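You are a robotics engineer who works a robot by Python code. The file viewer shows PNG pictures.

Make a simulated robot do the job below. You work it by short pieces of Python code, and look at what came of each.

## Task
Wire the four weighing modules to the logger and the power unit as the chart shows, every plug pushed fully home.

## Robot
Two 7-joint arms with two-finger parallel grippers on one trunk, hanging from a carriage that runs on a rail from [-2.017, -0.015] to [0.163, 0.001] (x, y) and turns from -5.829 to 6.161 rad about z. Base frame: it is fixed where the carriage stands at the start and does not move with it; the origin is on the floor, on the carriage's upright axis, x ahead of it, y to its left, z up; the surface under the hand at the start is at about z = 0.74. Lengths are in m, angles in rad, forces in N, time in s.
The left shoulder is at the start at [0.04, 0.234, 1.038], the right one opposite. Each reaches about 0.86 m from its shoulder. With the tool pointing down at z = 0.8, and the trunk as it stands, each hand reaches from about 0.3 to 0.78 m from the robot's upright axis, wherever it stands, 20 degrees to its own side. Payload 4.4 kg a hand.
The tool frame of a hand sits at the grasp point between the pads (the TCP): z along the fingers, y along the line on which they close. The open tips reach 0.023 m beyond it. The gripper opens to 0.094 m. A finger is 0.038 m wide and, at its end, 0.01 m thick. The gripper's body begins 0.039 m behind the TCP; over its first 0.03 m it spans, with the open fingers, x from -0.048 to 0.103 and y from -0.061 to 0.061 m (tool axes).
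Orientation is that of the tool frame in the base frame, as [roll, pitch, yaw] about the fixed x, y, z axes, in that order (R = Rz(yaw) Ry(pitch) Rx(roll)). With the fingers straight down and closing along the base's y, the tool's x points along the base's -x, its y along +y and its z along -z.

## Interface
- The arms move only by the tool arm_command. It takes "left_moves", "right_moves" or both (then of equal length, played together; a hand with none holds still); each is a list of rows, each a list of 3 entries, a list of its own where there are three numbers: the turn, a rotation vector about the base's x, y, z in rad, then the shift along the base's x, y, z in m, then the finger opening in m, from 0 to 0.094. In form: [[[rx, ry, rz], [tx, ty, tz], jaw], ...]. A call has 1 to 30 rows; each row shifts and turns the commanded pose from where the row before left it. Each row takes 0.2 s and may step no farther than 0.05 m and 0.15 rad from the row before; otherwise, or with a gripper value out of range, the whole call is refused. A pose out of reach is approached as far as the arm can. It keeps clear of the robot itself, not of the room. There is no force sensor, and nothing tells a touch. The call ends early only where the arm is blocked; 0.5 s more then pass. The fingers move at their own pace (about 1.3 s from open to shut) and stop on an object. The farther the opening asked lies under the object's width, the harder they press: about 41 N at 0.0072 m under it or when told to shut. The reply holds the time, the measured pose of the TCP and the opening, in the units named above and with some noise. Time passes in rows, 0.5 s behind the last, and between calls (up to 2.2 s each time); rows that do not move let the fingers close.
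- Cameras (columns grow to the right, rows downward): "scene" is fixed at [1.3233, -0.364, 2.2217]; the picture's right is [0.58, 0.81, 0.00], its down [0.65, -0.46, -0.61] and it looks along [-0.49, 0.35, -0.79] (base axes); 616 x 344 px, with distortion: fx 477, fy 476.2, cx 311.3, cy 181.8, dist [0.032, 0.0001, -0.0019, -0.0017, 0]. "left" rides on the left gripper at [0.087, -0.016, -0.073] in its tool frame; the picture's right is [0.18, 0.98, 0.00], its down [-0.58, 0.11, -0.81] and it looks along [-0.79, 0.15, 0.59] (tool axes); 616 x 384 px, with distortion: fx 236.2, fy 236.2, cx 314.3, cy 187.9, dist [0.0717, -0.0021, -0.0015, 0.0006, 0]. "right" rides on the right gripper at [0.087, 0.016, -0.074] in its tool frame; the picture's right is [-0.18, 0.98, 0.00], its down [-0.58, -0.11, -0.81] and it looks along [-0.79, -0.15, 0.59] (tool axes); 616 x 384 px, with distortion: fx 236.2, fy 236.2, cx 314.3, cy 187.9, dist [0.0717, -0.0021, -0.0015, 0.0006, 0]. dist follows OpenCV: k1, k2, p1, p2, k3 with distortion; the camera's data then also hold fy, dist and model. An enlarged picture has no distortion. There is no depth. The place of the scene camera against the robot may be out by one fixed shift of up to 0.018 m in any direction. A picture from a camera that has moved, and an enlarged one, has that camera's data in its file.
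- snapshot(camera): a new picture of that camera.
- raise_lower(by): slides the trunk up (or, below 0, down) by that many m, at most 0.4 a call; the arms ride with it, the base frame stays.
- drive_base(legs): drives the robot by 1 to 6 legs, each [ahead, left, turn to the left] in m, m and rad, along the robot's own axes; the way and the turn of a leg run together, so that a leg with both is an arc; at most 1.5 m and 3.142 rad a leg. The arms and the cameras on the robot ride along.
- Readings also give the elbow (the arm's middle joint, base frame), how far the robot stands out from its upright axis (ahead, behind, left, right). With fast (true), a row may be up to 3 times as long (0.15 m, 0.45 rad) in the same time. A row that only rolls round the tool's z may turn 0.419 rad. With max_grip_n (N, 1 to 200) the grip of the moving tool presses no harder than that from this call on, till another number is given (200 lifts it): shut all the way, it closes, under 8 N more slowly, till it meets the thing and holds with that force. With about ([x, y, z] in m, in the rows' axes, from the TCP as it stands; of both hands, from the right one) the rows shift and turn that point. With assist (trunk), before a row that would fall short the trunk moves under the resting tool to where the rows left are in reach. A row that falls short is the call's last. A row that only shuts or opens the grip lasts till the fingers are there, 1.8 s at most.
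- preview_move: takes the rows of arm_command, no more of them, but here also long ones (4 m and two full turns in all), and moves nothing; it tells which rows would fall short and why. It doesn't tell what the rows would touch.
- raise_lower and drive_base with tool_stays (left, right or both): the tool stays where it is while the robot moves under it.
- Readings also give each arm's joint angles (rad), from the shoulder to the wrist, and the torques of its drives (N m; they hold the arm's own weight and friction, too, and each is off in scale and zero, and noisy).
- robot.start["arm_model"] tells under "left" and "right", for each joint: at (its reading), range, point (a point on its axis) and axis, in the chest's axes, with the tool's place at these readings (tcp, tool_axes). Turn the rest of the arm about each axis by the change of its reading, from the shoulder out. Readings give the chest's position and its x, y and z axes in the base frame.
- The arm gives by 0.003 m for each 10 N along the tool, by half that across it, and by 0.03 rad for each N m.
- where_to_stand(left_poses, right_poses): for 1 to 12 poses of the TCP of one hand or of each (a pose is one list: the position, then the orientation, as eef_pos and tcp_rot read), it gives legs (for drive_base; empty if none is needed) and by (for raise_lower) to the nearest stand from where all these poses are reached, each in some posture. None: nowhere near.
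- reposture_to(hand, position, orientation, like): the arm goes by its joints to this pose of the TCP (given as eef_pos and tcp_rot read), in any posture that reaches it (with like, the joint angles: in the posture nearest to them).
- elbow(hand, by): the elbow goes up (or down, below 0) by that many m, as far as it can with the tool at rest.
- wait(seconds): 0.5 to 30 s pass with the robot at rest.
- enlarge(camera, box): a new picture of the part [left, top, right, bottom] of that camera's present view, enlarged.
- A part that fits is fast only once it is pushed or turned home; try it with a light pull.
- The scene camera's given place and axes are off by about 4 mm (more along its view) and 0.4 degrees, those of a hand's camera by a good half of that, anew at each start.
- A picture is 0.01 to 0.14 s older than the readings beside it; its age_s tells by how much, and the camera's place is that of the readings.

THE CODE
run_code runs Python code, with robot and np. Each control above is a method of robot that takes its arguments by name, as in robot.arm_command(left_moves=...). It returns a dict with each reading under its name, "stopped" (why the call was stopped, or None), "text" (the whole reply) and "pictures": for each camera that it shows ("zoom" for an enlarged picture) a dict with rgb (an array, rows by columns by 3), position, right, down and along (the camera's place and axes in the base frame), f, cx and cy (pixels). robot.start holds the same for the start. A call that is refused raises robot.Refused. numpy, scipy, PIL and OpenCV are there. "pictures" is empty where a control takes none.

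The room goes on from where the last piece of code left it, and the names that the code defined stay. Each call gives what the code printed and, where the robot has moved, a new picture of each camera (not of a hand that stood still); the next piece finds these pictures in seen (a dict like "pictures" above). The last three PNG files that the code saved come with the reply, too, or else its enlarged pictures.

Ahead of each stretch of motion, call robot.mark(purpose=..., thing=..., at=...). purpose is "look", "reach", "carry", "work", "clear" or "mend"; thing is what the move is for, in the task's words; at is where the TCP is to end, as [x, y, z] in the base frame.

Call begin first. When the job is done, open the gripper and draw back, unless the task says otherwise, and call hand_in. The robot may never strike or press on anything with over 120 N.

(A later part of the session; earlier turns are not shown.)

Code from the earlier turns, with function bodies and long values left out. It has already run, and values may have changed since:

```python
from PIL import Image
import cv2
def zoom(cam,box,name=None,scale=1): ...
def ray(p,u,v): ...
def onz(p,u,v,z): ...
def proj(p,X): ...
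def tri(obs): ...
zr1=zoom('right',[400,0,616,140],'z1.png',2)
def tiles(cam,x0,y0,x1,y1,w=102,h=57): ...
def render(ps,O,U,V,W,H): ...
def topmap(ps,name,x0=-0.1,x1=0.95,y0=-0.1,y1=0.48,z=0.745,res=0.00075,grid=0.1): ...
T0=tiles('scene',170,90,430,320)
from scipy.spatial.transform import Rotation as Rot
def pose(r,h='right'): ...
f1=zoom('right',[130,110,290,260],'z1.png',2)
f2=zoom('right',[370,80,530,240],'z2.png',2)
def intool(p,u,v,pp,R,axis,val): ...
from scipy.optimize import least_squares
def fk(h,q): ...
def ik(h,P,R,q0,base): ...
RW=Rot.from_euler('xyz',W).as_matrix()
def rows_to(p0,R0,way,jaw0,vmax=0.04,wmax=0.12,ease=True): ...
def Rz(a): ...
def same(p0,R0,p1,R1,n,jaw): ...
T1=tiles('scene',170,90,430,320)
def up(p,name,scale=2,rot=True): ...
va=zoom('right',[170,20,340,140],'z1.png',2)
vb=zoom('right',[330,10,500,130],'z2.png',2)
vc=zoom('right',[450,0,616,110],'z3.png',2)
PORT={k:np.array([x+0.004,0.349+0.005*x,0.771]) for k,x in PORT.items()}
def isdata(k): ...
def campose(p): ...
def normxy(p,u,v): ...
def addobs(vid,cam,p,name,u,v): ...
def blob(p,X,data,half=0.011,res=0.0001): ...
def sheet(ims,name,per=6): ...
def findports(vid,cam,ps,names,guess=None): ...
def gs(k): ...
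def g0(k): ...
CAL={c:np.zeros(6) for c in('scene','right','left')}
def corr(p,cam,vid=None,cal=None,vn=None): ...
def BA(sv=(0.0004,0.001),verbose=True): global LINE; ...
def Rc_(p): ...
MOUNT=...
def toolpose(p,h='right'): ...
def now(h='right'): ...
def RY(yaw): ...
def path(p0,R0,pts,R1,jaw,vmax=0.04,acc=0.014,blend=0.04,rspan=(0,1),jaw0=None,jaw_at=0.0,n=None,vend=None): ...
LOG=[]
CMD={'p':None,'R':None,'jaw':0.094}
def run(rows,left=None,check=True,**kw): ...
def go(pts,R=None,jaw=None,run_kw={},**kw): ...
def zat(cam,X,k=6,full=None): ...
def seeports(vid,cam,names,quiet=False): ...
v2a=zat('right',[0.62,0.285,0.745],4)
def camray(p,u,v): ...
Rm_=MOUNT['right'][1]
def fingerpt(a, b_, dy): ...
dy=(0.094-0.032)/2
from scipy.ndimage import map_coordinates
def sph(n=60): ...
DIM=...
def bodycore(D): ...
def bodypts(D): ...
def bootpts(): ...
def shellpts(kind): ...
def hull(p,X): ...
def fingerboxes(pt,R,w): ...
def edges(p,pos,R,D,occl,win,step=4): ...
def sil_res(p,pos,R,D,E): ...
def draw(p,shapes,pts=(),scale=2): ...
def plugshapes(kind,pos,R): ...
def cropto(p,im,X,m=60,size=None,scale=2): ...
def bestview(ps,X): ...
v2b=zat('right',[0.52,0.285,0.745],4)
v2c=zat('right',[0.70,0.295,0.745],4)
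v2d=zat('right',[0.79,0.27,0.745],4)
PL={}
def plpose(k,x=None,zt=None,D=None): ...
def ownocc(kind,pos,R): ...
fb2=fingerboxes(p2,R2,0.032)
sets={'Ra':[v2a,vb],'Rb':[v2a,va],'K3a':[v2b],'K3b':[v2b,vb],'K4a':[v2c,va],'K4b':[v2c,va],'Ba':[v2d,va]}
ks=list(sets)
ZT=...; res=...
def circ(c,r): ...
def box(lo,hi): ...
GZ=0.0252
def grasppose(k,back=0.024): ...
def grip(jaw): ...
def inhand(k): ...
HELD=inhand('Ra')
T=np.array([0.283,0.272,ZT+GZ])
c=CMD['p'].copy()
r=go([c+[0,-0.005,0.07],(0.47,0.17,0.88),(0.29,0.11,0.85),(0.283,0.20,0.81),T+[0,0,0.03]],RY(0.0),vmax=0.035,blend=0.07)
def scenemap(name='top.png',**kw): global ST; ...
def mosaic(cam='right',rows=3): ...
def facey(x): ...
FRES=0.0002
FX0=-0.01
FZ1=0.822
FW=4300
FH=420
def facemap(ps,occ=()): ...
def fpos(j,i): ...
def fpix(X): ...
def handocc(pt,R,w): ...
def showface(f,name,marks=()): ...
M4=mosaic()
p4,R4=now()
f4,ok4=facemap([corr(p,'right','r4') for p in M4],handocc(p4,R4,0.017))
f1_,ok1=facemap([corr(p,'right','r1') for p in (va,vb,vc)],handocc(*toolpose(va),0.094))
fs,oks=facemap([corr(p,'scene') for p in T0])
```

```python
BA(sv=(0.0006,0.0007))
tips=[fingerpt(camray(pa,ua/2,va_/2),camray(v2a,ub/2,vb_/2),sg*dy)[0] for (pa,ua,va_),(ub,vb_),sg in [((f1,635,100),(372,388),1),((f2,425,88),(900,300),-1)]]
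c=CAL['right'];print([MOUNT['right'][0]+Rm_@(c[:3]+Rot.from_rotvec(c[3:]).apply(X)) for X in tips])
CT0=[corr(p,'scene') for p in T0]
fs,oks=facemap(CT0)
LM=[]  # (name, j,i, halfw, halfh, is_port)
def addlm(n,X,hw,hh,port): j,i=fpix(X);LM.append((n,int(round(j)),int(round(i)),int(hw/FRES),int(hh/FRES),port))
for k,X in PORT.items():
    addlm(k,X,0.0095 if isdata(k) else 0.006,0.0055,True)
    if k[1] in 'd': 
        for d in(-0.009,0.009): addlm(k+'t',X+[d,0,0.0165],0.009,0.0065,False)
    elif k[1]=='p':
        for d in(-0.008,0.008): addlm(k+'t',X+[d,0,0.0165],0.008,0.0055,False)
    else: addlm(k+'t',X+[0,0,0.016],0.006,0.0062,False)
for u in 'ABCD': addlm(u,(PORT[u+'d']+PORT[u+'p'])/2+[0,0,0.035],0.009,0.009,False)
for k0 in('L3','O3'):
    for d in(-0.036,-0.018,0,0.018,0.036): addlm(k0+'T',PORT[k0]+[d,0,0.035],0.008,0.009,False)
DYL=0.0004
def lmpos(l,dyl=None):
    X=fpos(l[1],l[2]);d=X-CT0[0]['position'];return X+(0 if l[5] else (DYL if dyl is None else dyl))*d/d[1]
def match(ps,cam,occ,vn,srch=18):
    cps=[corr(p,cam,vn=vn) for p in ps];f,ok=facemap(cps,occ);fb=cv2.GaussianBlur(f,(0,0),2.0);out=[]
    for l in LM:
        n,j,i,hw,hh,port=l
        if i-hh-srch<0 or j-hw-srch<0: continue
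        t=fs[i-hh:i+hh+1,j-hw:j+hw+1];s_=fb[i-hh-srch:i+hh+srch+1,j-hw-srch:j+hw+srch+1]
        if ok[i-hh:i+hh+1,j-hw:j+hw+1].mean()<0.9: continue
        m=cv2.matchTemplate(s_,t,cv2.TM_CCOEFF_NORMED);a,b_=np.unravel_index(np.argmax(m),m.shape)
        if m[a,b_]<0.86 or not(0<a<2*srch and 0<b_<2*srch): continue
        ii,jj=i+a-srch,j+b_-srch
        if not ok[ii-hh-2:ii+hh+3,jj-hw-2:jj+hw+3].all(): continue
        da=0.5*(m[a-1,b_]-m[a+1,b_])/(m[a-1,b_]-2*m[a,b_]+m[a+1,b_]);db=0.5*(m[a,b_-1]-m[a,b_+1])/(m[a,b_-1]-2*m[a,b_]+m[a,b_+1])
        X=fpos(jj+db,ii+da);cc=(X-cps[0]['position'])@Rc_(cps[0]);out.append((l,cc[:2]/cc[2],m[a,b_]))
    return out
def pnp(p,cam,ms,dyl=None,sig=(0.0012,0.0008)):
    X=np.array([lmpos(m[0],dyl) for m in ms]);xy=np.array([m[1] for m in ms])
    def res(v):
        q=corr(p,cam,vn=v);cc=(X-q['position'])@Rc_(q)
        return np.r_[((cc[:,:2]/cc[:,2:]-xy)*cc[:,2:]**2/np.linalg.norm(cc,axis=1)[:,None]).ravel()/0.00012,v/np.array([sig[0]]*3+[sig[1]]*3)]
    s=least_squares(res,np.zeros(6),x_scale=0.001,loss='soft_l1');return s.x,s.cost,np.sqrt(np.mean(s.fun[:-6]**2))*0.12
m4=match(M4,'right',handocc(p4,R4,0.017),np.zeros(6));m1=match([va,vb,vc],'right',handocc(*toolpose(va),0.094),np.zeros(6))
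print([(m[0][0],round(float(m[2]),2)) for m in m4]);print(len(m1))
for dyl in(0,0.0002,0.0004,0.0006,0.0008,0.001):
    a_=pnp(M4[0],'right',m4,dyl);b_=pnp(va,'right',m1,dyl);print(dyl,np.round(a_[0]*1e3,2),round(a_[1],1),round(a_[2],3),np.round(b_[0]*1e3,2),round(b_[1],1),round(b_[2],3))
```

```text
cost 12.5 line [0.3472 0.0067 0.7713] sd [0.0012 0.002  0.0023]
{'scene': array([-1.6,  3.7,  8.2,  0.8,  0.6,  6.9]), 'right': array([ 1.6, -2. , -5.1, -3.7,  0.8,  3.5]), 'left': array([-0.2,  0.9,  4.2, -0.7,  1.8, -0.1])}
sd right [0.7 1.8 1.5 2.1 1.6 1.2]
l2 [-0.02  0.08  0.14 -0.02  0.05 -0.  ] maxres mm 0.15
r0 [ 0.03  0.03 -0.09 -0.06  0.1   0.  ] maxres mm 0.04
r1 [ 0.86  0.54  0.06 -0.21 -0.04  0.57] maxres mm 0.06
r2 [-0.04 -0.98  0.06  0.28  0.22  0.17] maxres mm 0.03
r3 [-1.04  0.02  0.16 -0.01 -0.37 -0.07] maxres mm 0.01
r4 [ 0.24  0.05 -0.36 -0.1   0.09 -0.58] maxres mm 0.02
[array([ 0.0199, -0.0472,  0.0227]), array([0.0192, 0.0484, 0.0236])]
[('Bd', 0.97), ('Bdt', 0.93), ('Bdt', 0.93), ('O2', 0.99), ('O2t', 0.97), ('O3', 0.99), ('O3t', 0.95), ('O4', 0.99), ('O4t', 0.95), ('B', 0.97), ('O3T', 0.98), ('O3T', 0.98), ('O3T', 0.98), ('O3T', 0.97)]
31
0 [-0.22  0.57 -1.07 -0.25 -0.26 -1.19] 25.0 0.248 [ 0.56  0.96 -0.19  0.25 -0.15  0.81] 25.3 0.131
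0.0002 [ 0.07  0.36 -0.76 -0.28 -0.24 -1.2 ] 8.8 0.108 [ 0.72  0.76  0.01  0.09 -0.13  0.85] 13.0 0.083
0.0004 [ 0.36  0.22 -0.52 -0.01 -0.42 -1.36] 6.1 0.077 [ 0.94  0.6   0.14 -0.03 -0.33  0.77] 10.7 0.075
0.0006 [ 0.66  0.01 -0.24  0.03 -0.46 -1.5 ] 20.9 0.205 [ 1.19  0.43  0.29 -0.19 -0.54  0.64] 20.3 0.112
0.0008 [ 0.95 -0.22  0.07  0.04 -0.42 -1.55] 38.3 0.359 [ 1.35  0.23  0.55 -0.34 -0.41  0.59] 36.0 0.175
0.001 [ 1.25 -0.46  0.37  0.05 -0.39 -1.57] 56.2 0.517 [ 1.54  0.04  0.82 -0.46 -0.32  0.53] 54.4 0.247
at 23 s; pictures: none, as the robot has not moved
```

```python
DYL=0.00032
ST1=[corr(p,'scene') for p in T1]
VW={k:[(corr(p,'right','r2' if any(p is q for q in(v2a,v2b,v2c,v2d)) else 'r1'),fb2 if any(p is q for q in(v2a,v2b,v2c,v2d)) else []) for p in v] for k,v in sets.items()}
for k in('Rb','K4a','K4b'): VW[k].append((corr(zr1,'right','r0'),[]))
for k in sets: VW[k].append((bestview(ST1,plpose(k)[0]),[]))
for win in(5,3,2):
    EE={k:[edges(p,*plpose(k),DIM[PL[k]['kind']],oc+ownocc(PL[k]['kind'],*plpose(k)),win if p['f']<2000 else min(win,4),3) for p,oc in VW[k]] for k in ks}
    x0=np.r_[ZT,[DIM[c][a] for c in'dp' for a in'WLH'],np.concatenate([PL[k]['x'] for k in ks])]
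    s=least_squares(res,x0,loss='soft_l1',f_scale=0.2,x_scale=0.001);x=s.x;ZT=x[0]
    for j,(c,a) in enumerate([(c,a) for c in'dp' for a in'WLH']): DIM[c][a]=x[1+j]
    for i,k in enumerate(ks): PL[k]['x']=x[7+3*i:10+3*i]
    print(win,np.round(x[:7]*1e3,2),np.median(np.abs(s.fun)))
print('port above plug axis',LINE[2]-ZT-DIM['d']['H']/2)
CUR={}
def locate(w=None,quiet=False):
    """hand camera against the lettering; gives the true tool pose"""
    ps=mosaic();p,R=toolpose(ps[0]);w=LOG[-1][4]['right_gripper_width'] if w is None else w
    occ=handocc(p,R,w);ms=match(ps,'right',occ,np.zeros(6))
    if len(ms)>=3: vn,c,e=pnp(ps[0],'right',ms)
    else: vn,e=CUR.get('vn',np.zeros(6))*0,-1
    pt,Rt=toolpose(corr(ps[0],'right',cal=np.zeros(6),vn=vn))
    CUR.update(ps=[corr(q,'right',vn=vn) for q in ps],vn=vn,p=pt,R=Rt,w=w,ms=ms,occ=handocc(pt,Rt,w))
    if not quiet: print('located',len(ms),'rms %.2f'%e,'true',pt,'true-cmd',np.round((pt-CMD['p'])*1e3,1),'rot',np.round(Rot.from_matrix(Rt@CMD['R'].T).as_rotvec()*1e3,1),'true-cam',np.round((pt-p)*1e3,1))
    return pt,Rt
def hz(X,k=4):
    p=zat('right',X,k);return None if p is None else corr(p,'right',vn=CUR['vn'])
def fitplug(k,views,wins=(14,8,4,2),show=None,free=False):
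    kind=PL[k]['kind'];D=DIM[kind];x=np.r_[PL[k]['x'],0,0,0]
    def po(x): 
        pos,R=plpose(k,x[:3]);return pos+[0,0,x[3]],R@Rot.from_rotvec([x[4],x[5],0]).as_matrix()
    for win in wins:
        pos,R=po(x);others=[bodypts(DIM[PL[j]['kind']])@plpose(j)[1].T+plpose(j)[0] for j in PL if j!=k and 0]
        EE=[edges(p,pos,R,D,oc+ownocc(kind,pos,R),win if p['f']<2000 else max(2,win*0.6),3) for p,oc in views]
        xs=x.copy()
        pw=np.array([1e-2,1e-2,1e-3]+([1e2,3,3] if free else [1e5,1e4,1e4]))
        s=least_squares(lambda x:np.r_[np.concatenate([sil_res(p,*po(x),D,E) for (p,_),E in zip(views,EE)])*1e3,(x-np.r_[xs[:3],0,0,0])*pw],x,loss='soft_l1',f_scale=0.15,x_scale=[.001,.001,.03,.001,.03,.03]);x=s.x
    PL[k]['x']=x[:3];PL[k]['extra']=x[3:]
    print(k,x[:2],'yaw %.1f'%np.degrees(x[2]),'n',[len(E) for E in EE],'med res %.2f'%np.median(np.abs(s.fun)),('dz %.1f pitch %.1f roll %.1f'%(x[3]*1e3,np.degrees(x[4]),np.degrees(x[5])) if free else ''))
    sh=plugshapes(kind,*po(x))
    return [cropto(p,draw(p,sh),np.vstack([sh[0][0],sh[1][0]]),show or 30,400) for p,_ in views]
locate()
ims=[]
for k in('Ga','Gb'):
    ims+=fitplug(k,[(hz(plpose(k)[0]-[0,.01,0]),CUR['occ']),(bestview(ST1,plpose(k)[0]),[])])
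sheet(ims,'z1.png',4)
```

```text
5 [738.66  17.73  29.44  12.01  12.44  29.42  12.07] 0.066963396546031
3 [738.57  17.59  29.46  12.16  12.38  29.31  12.25] 0.05477761188824731
2 [738.55  17.63  29.44  12.18  12.42  29.3   12.27] 0.050006563637141524
port above plug axis 0.026671249744261723
located 14 rms 0.06 true [0.2836 0.2742 0.7935] true-cmd [ 0.6  2.2 -0.2] rot [-5.3  1.9  5.2] true-cam [-0.2 -0.3  0.6]
Ga [0.365  0.3315] yaw -26.3 n [105, 37] med res 0.04 
Gb [0.4009 0.3135] yaw -26.4 n [111, 36] med res 0.06
at 23 s; pictures: z1.png
```

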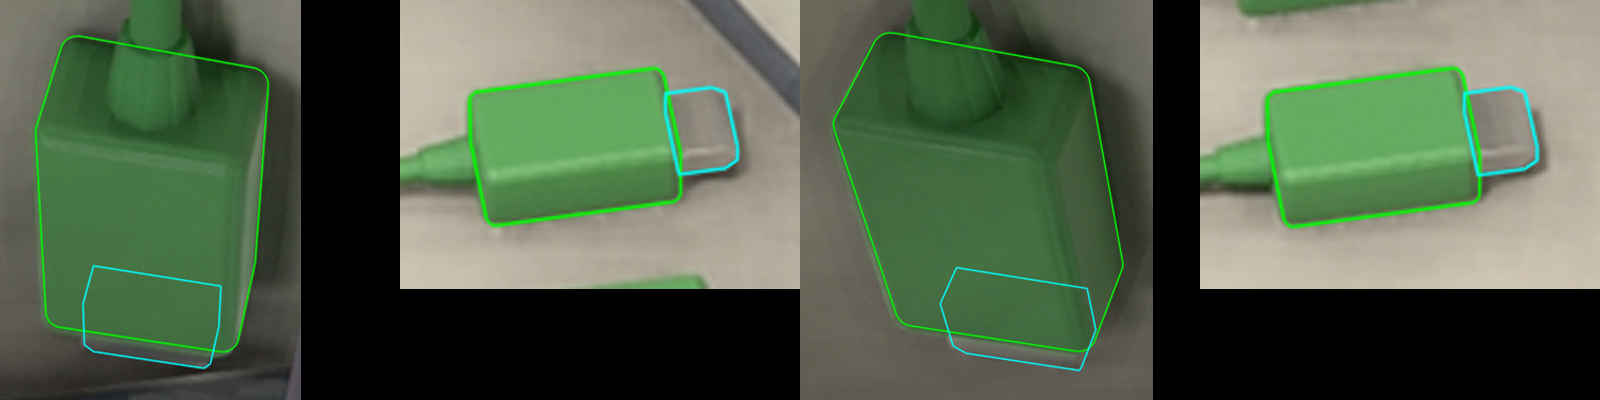

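```python
def Rx(a): return Rot.from_euler('x',a).as_matrix()
def grasppose(k,front=0.005,tilt=0.0,clear=0.002):
    x=PL[k]['x'];R=Rz(x[2])@Rx(tilt)@RW
    cf=R@np.array([-0.019,0,0.023]);cr=R@np.array([0.019,0,0.023])
    p=np.array([x[0]+front*np.sin(x[2]),x[1]-front*np.cos(x[2]),0])-cf
    p[2]=ZT+clear-min(cf[2],cr[2]);return p,R
def bodygap(p,R):
    B=np.array([[-0.048,y,-0.039] for y in(-.016,.016)]+[[-0.027,y,-0.039] for y in(-.052,.052)])@R.T+p
    return np.round((facey(B[:,0])-B[:,1])*1e3,1),np.round(B[:,2],3)
g,Rg=grasppose('Ga',0.0125,np.radians(5.5),0.0012);print(g,bodygap(g,Rg))
def off(): return CMD['p']-CUR['p']
Tt=np.array([0.286,0.274,ZT+GZ+0.0004])
robot.mark(purpose='carry',thing='red lead, left plug: to the free gap, as loose plugs still block its port',at=Tt.tolist())
r=go([Tt+off()],RY(np.radians(6)),vmax=0.015,acc=0.01,vend=0.005)
robot.mark(purpose='clear',thing='red lead, left plug',at=(Tt+[0,0,0.04]).tolist())
r=grip(0.029)
hov=g+[-0.004,-0.008,0.032]
robot.mark(purpose='reach',thing='green lead, left plug',at=g.tolist())
c=CMD['p'].copy()
r=go([c+[0,0,0.04],hov+off()*0+[0,-0.002,0.004]],Rg,0.029,vmax=0.025,blend=0.02,rspan=(0.25,1))
locate()
PL['Ra']['x']=np.array([0.283,0.298,np.radians(10)])
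ims=fitplug('Ga',[(hz(plpose('Ga')[0]-[0,.01,0]),CUR['occ'])])
sheet(ims,'z1.png',4)
up(zat('left',[0.3,0.30,0.77],4),'z2.png')
```

```text
[0.3501 0.3014 0.7645] (array([16.1,  1.7, 50.9,  4.2]), array([0.808, 0.808, 0.806, 0.806]))
t 24.3 stopped None cmd [0.2854 0.2718 0.7644] cam-cmd mm [0.  0.  1.3] rot mrad [ 2.  -0.7 -3.2] eef-cam [-0.8  0.9  0. ] w 0.0168
t 25.1 stopped None cmd [0.2854 0.2718 0.7644] cam-cmd mm [-0.1 -0.1  1.4] rot mrad [ 2.  -0.7 -3.3] eef-cam [-0.9  1.  -0.1] w 0.0288
t 27.1 stopped None cmd [0.3461 0.2914 0.8005] cam-cmd mm [-1.9  1.5  0.4] rot mrad [2.4 1.7 3. ] eef-cam [0.4 0.3 2.8] w 0.0288
located 7 rms 0.12 true [0.3461 0.2923 0.8014] true-cmd [-0.1  0.9  0.9] rot [2.5 1.2 3.1] true-cam [ 1.8 -0.5  0.5]
Ga [0.3649 0.3315] yaw -26.1 n [126] med res 0.03
at 27 s; pictures: scene, right, z1.png, z2.png
```

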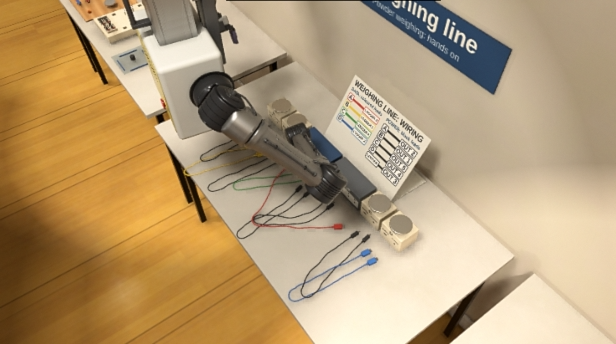

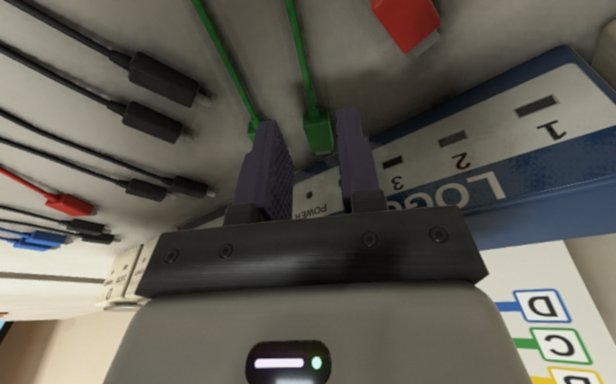

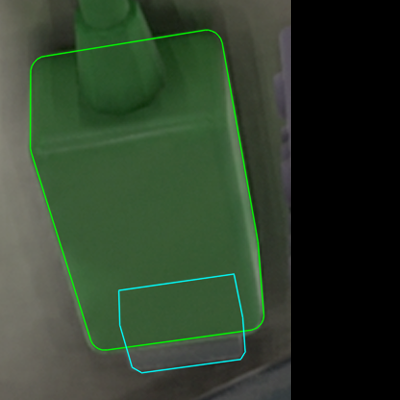

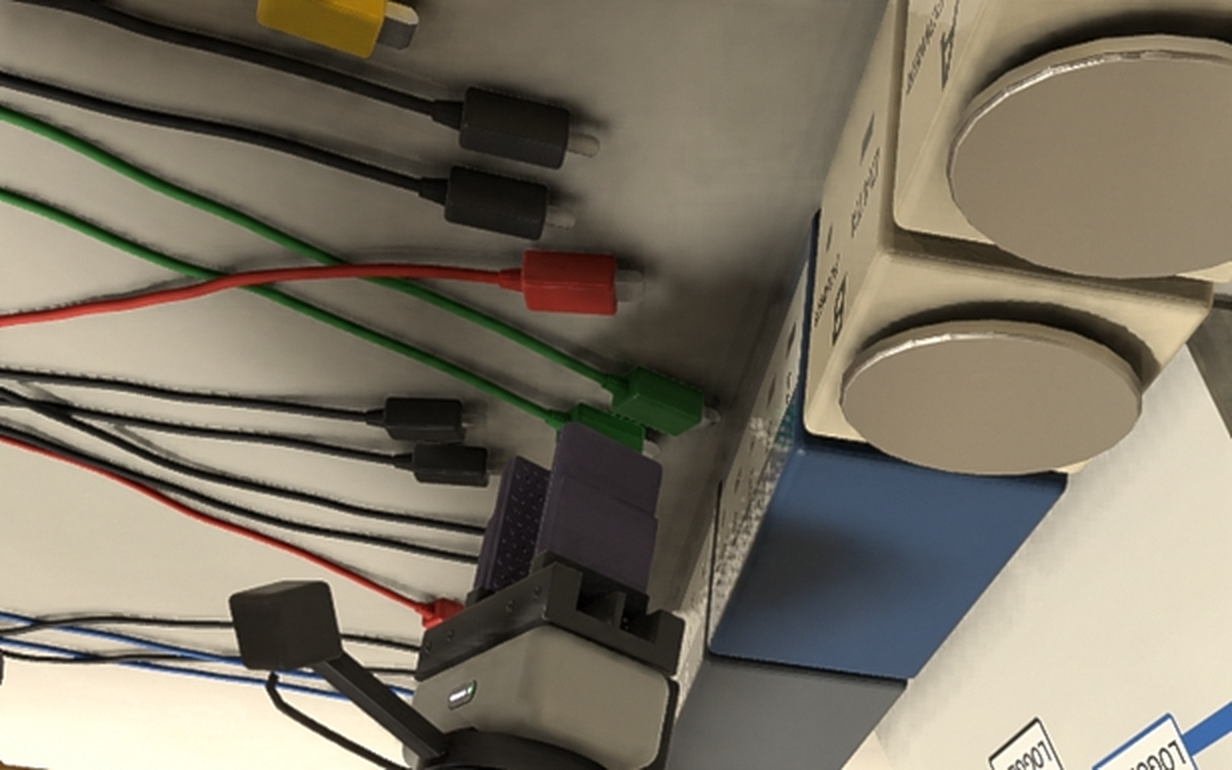

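```python
YC=0.0006   # middle of the fingers in the calibrated tool frame
def descend(k,front=0.005,tilt=0.0,clear=0.002,via=None,jaw=None):
    g,Rg=grasppose(k,front,tilt,clear);g=g-Rg@np.array([0,YC,0]);print('gap',bodygap(g,Rg))
    Rfix=CMD['R']@CUR['R'].T
    pts=[g+off()+[0,0,0.018],g+off()]
    if via is not None: pts=[np.array(v)+g+off() for v in via]+pts[1:]
    go(pts,Rg,jaw,vmax=0.02,acc=0.01,vend=0.005,rspan=(0,0.6),blend=0.015)
def take(k):
    global HELD
    r=grip(0.0);pt,Rt=locate()
    kind=PL[k]['kind'];D=DIM[kind]
    pos,R=plpose(k);t=Rt.T@(pos-pt);t[1]=YC;pos0=pt+Rt@t
    lat=Rt@np.array([0,-1.,0]);yaw=np.arctan2(lat[1],lat[0]);PL[k]['x']=np.array([pos0[0],pos0[1],yaw])
    v=hz(pos0-R@[0,0.012,0],4);pos,R=plpose(k)
    for win in(10,4,2):
        E=edges(v,pos,R,D,CUR['occ']+ownocc(kind,pos,R),win,2)
        s=least_squares(lambda a:sil_res(v,pos+R@[0,a[0]*1e-3,0],R,D,E)*1e3,[0.],loss='soft_l1',f_scale=0.1);pos=pos+R@[0,s.x[0]*1e-3,0]
    HELD=dict(k=k,kind=kind,t=Rt.T@(pos-pt),R=Rt.T@R)
    print('held',np.round(HELD['t']*1e3,1),'n',len(E),'res %.2f'%np.median(np.abs(s.fun)),'moved along %.1f'%((R.T@(pos-pos0))[1]*1e3))
    return draw(v,plugshapes(kind,pos,R),E)
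def heldpose(): return CUR['p']+CUR['R']@HELD['t'],CUR['R']@HELD['R']
descend('Ga',0.0135,np.radians(5.5),0.0014,via=[(-0.001,-0.003,0.018)])
Image.fromarray(take('Ga')).save('z1.png')
up(zat('left',plpose('Ga')[0],6),'z2.png')
```

```text
gap (array([17.2,  2.9, 51.9,  5.6]), array([0.808, 0.808, 0.806, 0.806]))
t 28.4 stopped None cmd [0.3503 0.2992 0.7638] cam-cmd mm [0.9 0.8 1.8] rot mrad [ 5.7  0.  -1.4] eef-cam [-0.8  1.2 -0.8] w 0.0288
t 29.2 stopped None cmd [0.3503 0.2992 0.7638] cam-cmd mm [0.5 1.  1.9] rot mrad [ 6.   0.2 -1.2] eef-cam [-0.8  1.3 -0.9] w 0.017
located 1 rms -1.00 true [0.3508 0.3002 0.7656] true-cmd [0.5 1.  1.9] rot [ 6.   0.2 -1.2] true-cam [ 0. -0.  0.]
held [-33.9   0.6  24.5] n 24 res 0.03 moved along 1.9
at 29 s; pictures: scene, right, z1.png, z2.png
```

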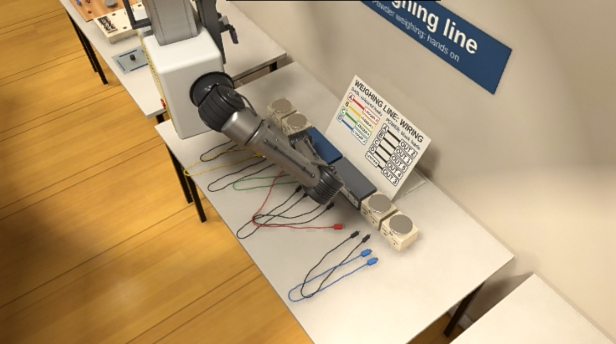

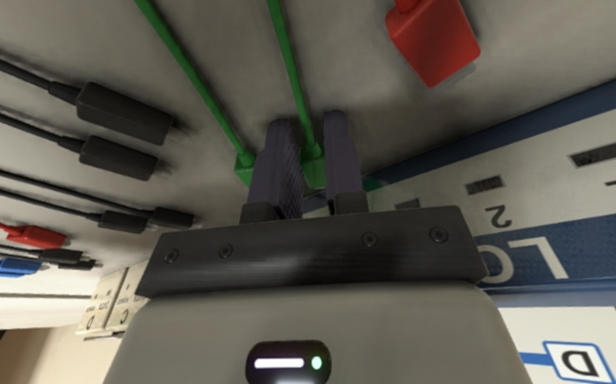

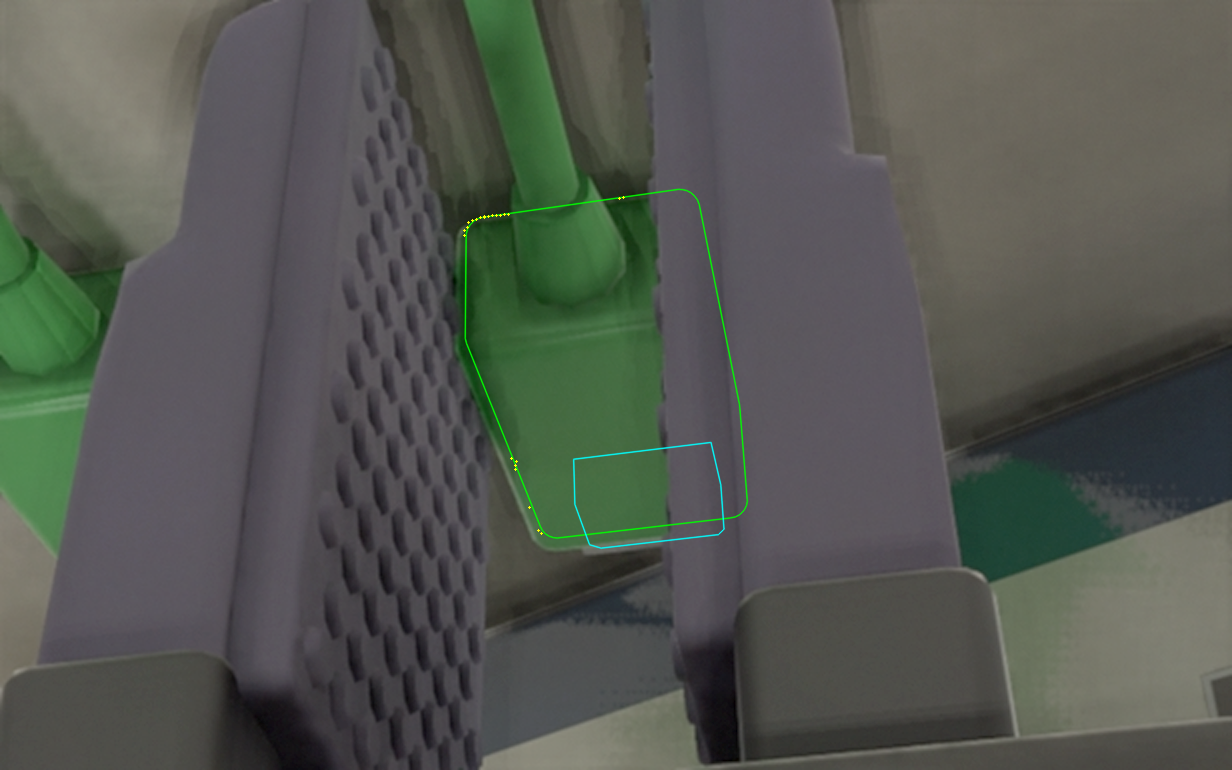

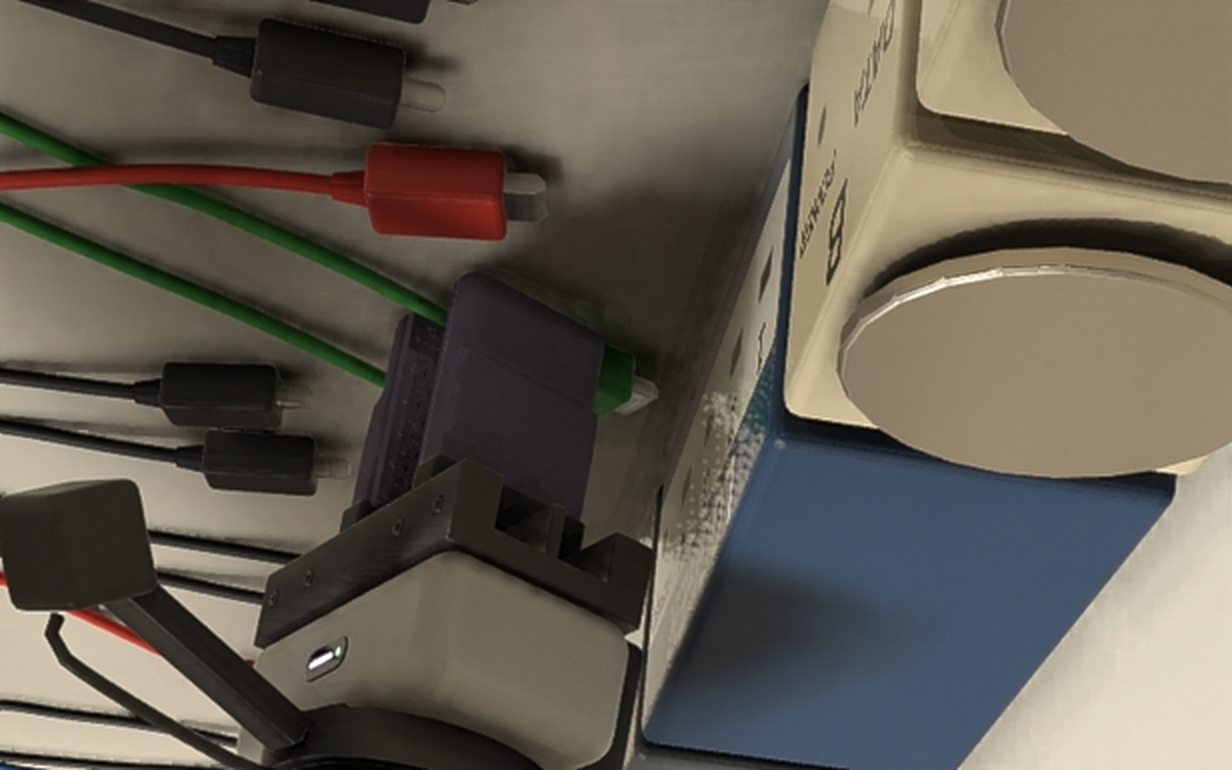

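```python
f,ok=facemap(CUR['ps'],CUR['occ']);showface(f*1.8,'z1.png',[(lmpos(m[0]),(255,0,0)) for m in CUR['ms']])
print([m[0][0] for m in CUR['ms']])
```

```text
['L2t']
at 29 s; pictures: z1.png
```

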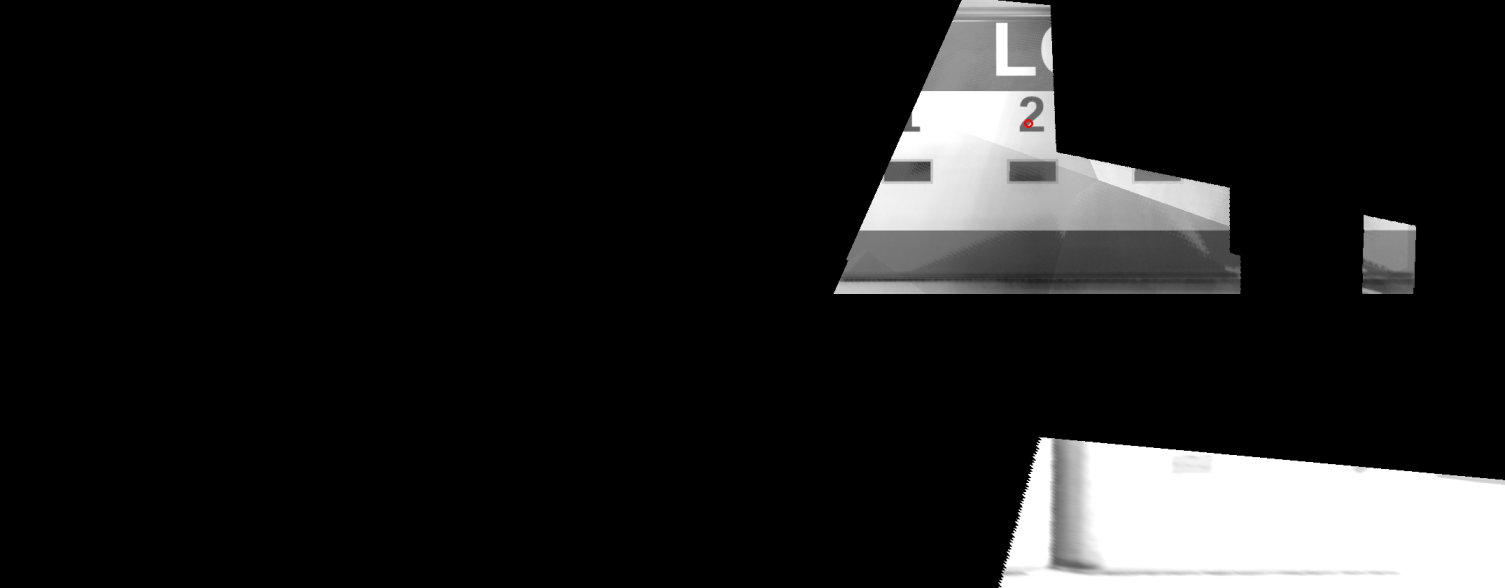

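```python
LT=np.log(cv2.GaussianBlur(fs,(0,0),0.8)+10)
gy_,gx_=np.gradient(LT)
spans=[(PORT[u+'d'][0]-0.019,PORT[u+'p'][0]+0.019,0.753) for u in 'ABCD']+[(PORT['L1'][0]-0.0195,PORT['Lp'][0]+0.0195,0.7475),(PORT['O1'][0]-0.0195,PORT['O5'][0]+0.0195,0.7475)]
PH=20;PATCH=[]
for xa,xb,zlo in spans:
    for j in range(int((xa-FX0)/FRES)+PH,int((xb-FX0)/FRES)-PH+1,18):
        for i in range(int((FZ1-0.8165)/FRES)+PH,int((FZ1-zlo)/FRES)-PH+1,18):
            sl=np.s_[i-PH+3:i+PH-2,j-PH+3:j+PH-2];gx,gy=gx_[sl],gy_[sl];m=np.hypot(gx,gy)>0.025
            if m.sum()<120 or np.ptp(LT[sl])<0.3: continue
            St=np.array([[(gx*gx)[m].sum(),(gx*gy)[m].sum()],[(gx*gy)[m].sum(),(gy*gy)[m].sum()]]);w,V=np.linalg.eigh(St)
            ratio=w[0]/w[1];Wm=np.diag([0 if ratio<0.08 else np.sqrt(ratio),1])@V.T
            X=fpos(j,i);port=any(abs(X[0]-P[0])<0.013 and abs(X[2]-P[2])<0.007 for P in PORT.values())
            d=X-CT0[0]['position'];PATCH.append((j,i,Wm,X+(0 if port else DYL)*d/d[1]))
print(len(PATCH))
FO=np.array([FX0,facey(FX0),FZ1]);FU=np.array([1,LINE[1],0])*FRES;FV=np.array([0,0,-FRES])
def tilemaps(cps,occ):
    out=[]
    jc=np.arange(0,FW,20);ic=np.arange(0,FH,20);jj,ii=np.meshgrid(jc,ic);Pc=FO+jj.reshape(-1,1)*FU+ii.reshape(-1,1)*FV
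    for p in cps:
        h,w=p['rgb'].shape[:2];uv=proj(p,Pc);ins=(uv[:,0]>0)&(uv[:,0]<w)&(uv[:,1]>0)&(uv[:,1]<h)&((Pc-p['position'])@p['along']>0.03)&(np.abs(Pc[:,0]-p['position'][0])<0.30)
        if ins.sum()<4: continue
        j0=max(0,jj.ravel()[ins].min()-60);j1=min(FW,jj.ravel()[ins].max()+60)
        J,I=np.meshgrid(np.arange(j0,j1),np.arange(FH));P=FO+J.reshape(-1,1)*FU+I.reshape(-1,1)*FV
        uv=proj(p,P).reshape(FH,-1,2).astype(np.float32);m=np.zeros((h,w),np.uint8)
        for o in occ: cv2.fillConvexPoly(m,np.round(np.clip(hull(p,o),-20000,20000)).astype(np.int32),1)
        ok=(uv[...,0]>1)&(uv[...,0]<w-2)&(uv[...,1]>1)&(uv[...,1]<h-2)&(cv2.remap(cv2.dilate(m,np.ones((5,5),np.uint8)),uv[...,0],uv[...,1],cv2.INTER_NEAREST)==0)
        g=cv2.remap(p['rgb'].astype(np.float32).mean(2),uv[...,0],uv[...,1],cv2.INTER_LINEAR,borderMode=cv2.BORDER_REPLICATE)
        out.append((j0,np.log(cv2.GaussianBlur(g,(0,0),2.0)+10),ok))
    return out
def pmatch(cps,occ,srch,thr=0.88):
    tm=tilemaps(cps,occ);out=[];cam=cps[0];Rc=Rc_(cam)
    for j,i,Wm,X in PATCH:
        best=None
        for j0,g,ok in tm:
            jl=j-j0
            if jl-PH-srch<0 or jl+PH+srch>=g.shape[1] or i-PH-srch<0 or i+PH+srch>=FH or ok[i-PH:i+PH+1,jl-PH:jl+PH+1].mean()<0.7: continue
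            m=cv2.matchTemplate(g[i-PH-srch:i+PH+srch+1,jl-PH-srch:jl+PH+srch+1],LT[i-PH:i+PH+1,j-PH:j+PH+1],cv2.TM_CCOEFF_NORMED)
            yy,xx=np.mgrid[-srch:srch+1,-srch:srch+1];m=m-0.0004*((xx*Wm[1,1]-yy*Wm[1,0])**2 if Wm[0].any()==False else 0)
            a,b_=np.unravel_index(np.argmax(m),m.shape)
            if m[a,b_]<thr or not(0<a<2*srch and 0<b_<2*srch): continue
            ii,jj=i+a-srch,jl+b_-srch
            if not ok[ii-PH:ii+PH+1,jj-PH:jj+PH+1].all(): continue
            da=0.5*(m[a-1,b_]-m[a+1,b_])/min(-1e-6,m[a-1,b_]-2*m[a,b_]+m[a+1,b_]);db=0.5*(m[a,b_-1]-m[a,b_+1])/min(-1e-6,m[a,b_-1]-2*m[a,b_]+m[a,b_+1])
            if best is None or m[a,b_]>best[0]: best=(m[a,b_],fpos(jj+j0+db,ii+da))
        if best: cc=(best[1]-cam['position'])@Rc;out.append((X,cc/cc[2],Wm))
    return out
def pnp2(p,ms,v0,sig=(0.0012,0.0008)):
    X=np.array([m[0] for m in ms]);d=np.array([m[1] for m in ms]);Wm=np.array([m[2] for m in ms]);wt=np.minimum(1,0.2/np.linalg.norm(X-p['position'],axis=1))
    def res(v):
        q=corr(p,'right',vn=v);D=d@Rc_(q).T;o=q['position'];Y=o+D*((X[:,1]-o[1])/D[:,1])[:,None]
        e=np.stack([Y[:,0]-X[:,0],X[:,2]-Y[:,2]],1)
        return np.r_[(np.einsum('nij,nj->ni',Wm,e)*wt[:,None]).ravel()/0.0002,v/np.array([sig[0]]*3+[sig[1]]*3)]
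    s=least_squares(res,v0,x_scale=0.001,loss='soft_l1');s=least_squares(res,s.x,x_scale=0.001,loss='cauchy',f_scale=1.5)
    C=np.linalg.pinv(s.jac.T@s.jac);Rc=Rc_(p);return s.x,np.median(np.abs(s.fun[1:-6:2]))*0.2,np.sqrt(np.diag(Rc@C[:3,:3]@Rc.T))
def locate(w=None,quiet=False,extra=()):
    ps=mosaic();p,R=toolpose(ps[0]);w=LOG[-1][4]['right_gripper_width'] if w is None else w
    vn=np.zeros(6);e=-1;sd=np.ones(3)*0.0012
    for srch in(16,6):
        pt,Rt=toolpose(corr(ps[0],'right',cal=np.zeros(6),vn=vn))
        ms=pmatch([corr(q,'right',vn=vn) for q in ps],handocc(pt,Rt,w)+list(extra),srch)
        if len(ms)<4: break
        vn,e,sd=pnp2(ps[0],ms,vn)
    pt,Rt=toolpose(corr(ps[0],'right',cal=np.zeros(6),vn=vn))
    CUR.update(ps=[corr(q,'right',vn=vn) for q in ps],vn=vn,p=pt,R=Rt,w=w,ms=ms,occ=handocc(pt,Rt,w),sd=sd)
    if not quiet: print('located',len(ms),'med %.2f'%e,'sd',np.round(sd*1e3,2),'true',pt,'true-cmd',np.round((pt-CMD['p'])*1e3,1),'rot',np.round(Rot.from_matrix(Rt@CMD['R'].T).as_rotvec()*1e3,1),'true-cam',np.round((pt-p)*1e3,1))
    return pt,Rt
import time;t0=time.time();locate();print(time.time()-t0)
ms=pmatch([corr(q,'right',vn=np.zeros(6)) for q in M4],handocc(p4,R4,0.017),16);print(len(ms),pnp2(M4[0],ms,np.zeros(6)),pnp(M4[0],'right',m4)[0])
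v=hz(plpose('Ga')[0]-[0,0.01,0],4)
PL['Ga']['x']=np.array([0.3649,0.3315,np.radians(-26.1)])
Image.fromarray(draw(v,plugshapes('d',*plpose('Ga'))+plugshapes('d',*plpose('Gb')))).save('z1.png')
```

```text
1395
located 100 med 0.09 sd [0.12 0.22 0.14] true [0.3505 0.2989 0.7644] true-cmd [ 0.2 -0.2  0.6] rot [ 5.7  0.  -0.9] true-cam [-0.2 -1.3 -1.3]
13.953707933425903
435 (array([ 0.0002,  0.0005, -0.0007,  0.001 , -0.0005, -0.0018]), np.float64(0.06684185718374668), array([0.0001, 0.0001, 0.0002])) [ 0.0002  0.0003 -0.0006 -0.0001 -0.0002 -0.0013]
at 29 s; pictures: z1.png
```

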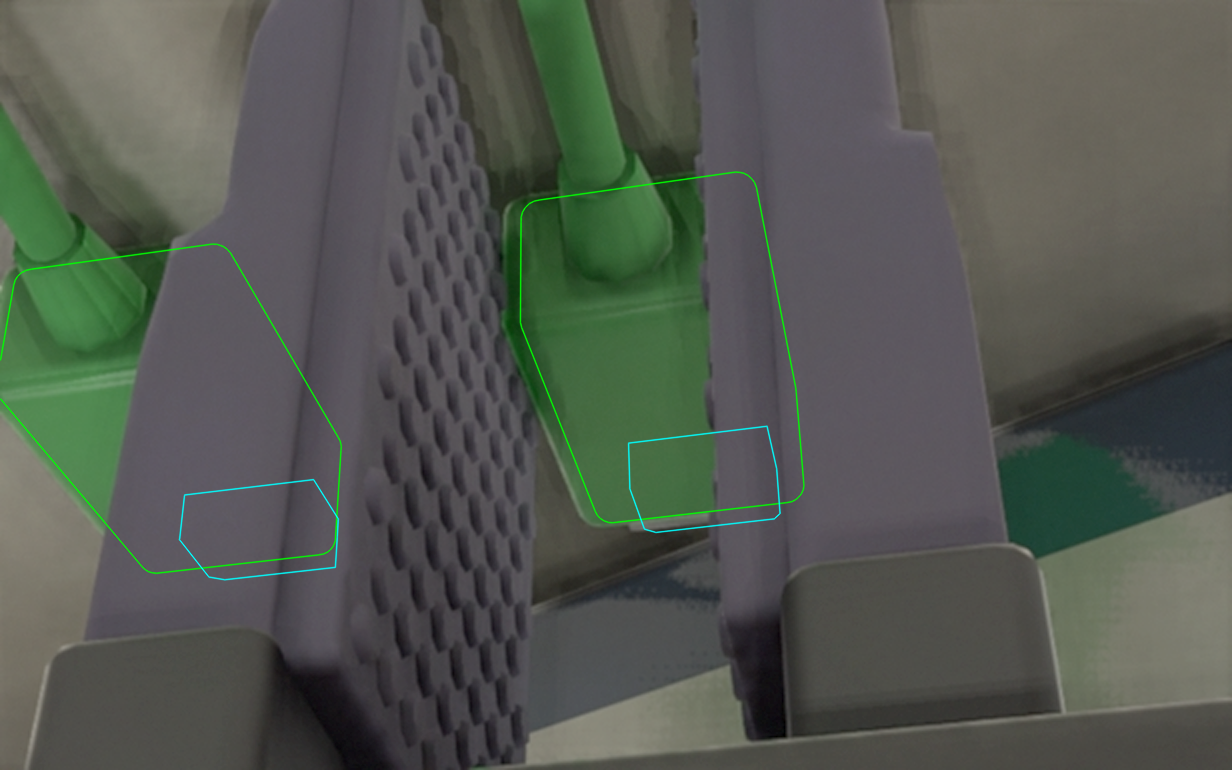

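```python
def edges(p,pos,R,D,occl,win,step=4,gmin=2.0):
    h=hull(p,bodypts(D)@R.T+pos);img=cv2.GaussianBlur(p['rgb'].astype(np.float32),(0,0),0.8);img=np.sqrt(img+4)*16
    mu=img.mean(2,keepdims=True);img=mu+(img-mu)*2.5
    H,Wd=img.shape[:2];m=np.zeros((H,Wd),np.uint8)
    for o in occl: cv2.fillConvexPoly(m,np.round(np.clip(hull(p,o),-2e4,2e4)).astype(np.int32),1)
    m=cv2.dilate(m,np.ones((5,5),np.uint8))
    hh=np.vstack([h,h[:1]]);s=np.r_[0,np.cumsum(np.linalg.norm(np.diff(hh,axis=0),axis=1))];ss=np.arange(0,s[-1],step)
    def at(t): return np.stack([np.interp(t%s[-1],s,hh[:,i]) for i in(0,1)],1)
    Q=at(ss);T=at(ss+1.5)-at(ss-1.5);T/=np.linalg.norm(T,axis=1)[:,None];N=np.stack([T[:,1],-T[:,0]],1)
    N*=np.sign(((Q-h.mean(0))*N).sum(1))[:,None]
    ts=np.arange(-win,win+.01,0.25);out=[]
    for q,n,t in zip(Q,N,T):
        if not(win+2<q[0]<Wd-win-3 and win+2<q[1]<H-win-3) or m[int(round(q[1])),int(round(q[0]))]: continue
        prof=np.mean([np.stack([map_coordinates(img[...,c],(q[None]+o*t+ts[:,None]*n)[:,::-1].T,order=1) for c in range(3)],1) for o in(-1,0,1)],0)
        g=np.linalg.norm(np.gradient(prof,axis=0),axis=1)*4;gw=g*np.exp(-0.5*(ts/(win*1.0))**2);i=int(np.argmax(gw))
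        if g[i]>gmin and 1<i<len(ts)-2: out.append((q+ts[i]*n,n,min(1,g[i]/10)))
    return out
def fitheld(pos,R,kind,wins=(10,5,2.5),lat=True):
    D=DIM[kind];v=hz(pos-R@[0,0.010,0],4.5);pos0=pos.copy()
    oc=fingerboxes(CUR['p'],CUR['R'],CUR['w']+0.0012)[2:4]+CUR['occ'][4:]
    for win in wins:
        E=edges(v,pos,R,D,oc+[bootpts()@R.T+pos],win,2)
        d0=R.T@(pos-pos0)*1e3
        s=least_squares(lambda a:np.r_[sil_res(v,pos+R@[a[0]*1e-3,a[1]*1e-3,0],R,D,E)*1e3,(a[0]+d0[0])*(0.3 if lat else 100)],[0.,0.],loss='soft_l1',f_scale=0.1);pos=pos+R@[s.x[0]*1e-3,s.x[1]*1e-3,0]
    print('fit held: n',len(E),'res %.2f'%np.median(np.abs(s.fun)),'shift (across, along) mm',np.round((R.T@(pos-pos0))[:2]*1e3,2))
    sh=plugshapes(kind,pos,R)
    return pos,cropto(v,draw(v,sh,E),np.vstack([sh[0][0],sh[1][0]]),110,700)
YC=0.0001
def take(k,close=True):
    global HELD
    if close: grip(0.0);locate()
    pt,Rt=CUR['p'],CUR['R'];kind=PL[k]['kind']
    pos,R=plpose(k);t=Rt.T@(pos-pt);t[1]=YC;pos0=pt+Rt@t
    lat=Rt@np.array([0,-1.,0]);yaw=np.arctan2(lat[1],lat[0]);PL[k]['x']=np.array([pos0[0],pos0[1],yaw]);pos,R=plpose(k)
    pos,im=fitheld(pos,R,kind,lat=kind=='d')
    HELD=dict(k=k,kind=kind,t=Rt.T@(pos-pt),R=Rt.T@R);print('held',np.round(HELD['t']*1e3,2))
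    return im
im0=take('Ga',False)
YAW=np.arctan(LINE[1]);RP=Rz(YAW);AX=RP@np.array([0,1.,0])
def toolfor(port,gap):
    """tool pose that puts the held plug's front face `gap` before the port"""
    R=RP@HELD['R'].T;return PORT[port]-AX*gap-R@HELD['t'],R
def report(port):
    pos,R=heldpose();e=RP.T@(pos+R@[0,0.009,0]-PORT[port]);a=Rot.from_matrix(RP.T@R).as_rotvec()
    print(port,'tip across %.2f up %.2f'%(e[0]*1e3,e[2]*1e3),'| body gap %.2f mm'%(-(RP.T@(pos-PORT[port]))[1]*1e3),'| pitch roll yaw deg',np.round(np.degrees(a),2));return e
def portshape(k):
    if isdata(k): q=np.array([[a*0.0066,0,b_*0.00285] for a in(-1,1) for b_ in(-1,1)])
    else: a=np.linspace(0,6.3,24);q=0.0033*np.stack([np.cos(a),0*a,np.sin(a)],1)
    return (PORT[k]+q@RP.T,(255,0,0))
def viewins(port,size=700):
    pos,R=heldpose();v=hz((pos+PORT[port])/2-AX*0.008,4);sh=plugshapes(HELD['kind'],pos,R)+[portshape(port)]
    return cropto(v,draw(v,sh),np.vstack([s_[0] for s_ in sh]),90,size)
pi_,Ri=toolfor('L4',0.014);print(pi_,bodygap(*toolfor('L4',0)))
robot.mark(purpose='carry',thing='green lead, plug for logger port 4',at=toolfor('L4',0)[0].tolist())
c=CMD['p'].copy();o=off()
go([c+[-0.001,-0.004,0.016],pi_+o+[0,-0.006,0],pi_+o],Ri,vmax=0.012,acc=0.008,vend=0.004,rspan=(0.3,0.95),blend=0.01)
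locate();report('L4')
sheet([im0,viewins('L4')],'z1.png')
up(zat('left',PORT['L4']-AX*0.015,6),'z2.png')
```

```text
fit held: n 144 res 0.04 shift (across, along) mm [ 0.09 -0.01]
held [-33.38   0.01  23.2 ]
[0.3567 0.3001 0.791 ] (array([-8.3, -8.3, 12.6, 12.6]), array([0.835, 0.835, 0.832, 0.833]))
t 31.3 stopped None cmd [0.3564 0.3003 0.7904] cam-cmd mm [-0.9  2.2  0.4] rot mrad [ 2.   1.3 -3.2] eef-cam [0.6 0.3 1. ] w 0.017
located 466 med 0.10 sd [0.09 0.08 0.16] true [0.3557 0.3022 0.7909] true-cmd [-0.8  1.9  0.4] rot [-2.4 -1.3 -3.5] true-cam [ 0.1 -0.3 -0.1]
L4 tip across -0.82 up -0.26 | body gap 11.91 mm | pitch roll yaw deg [-0.14 -0.07 -0.2 ]
at 31 s; pictures: scene, right, z1.png, z2.png
```

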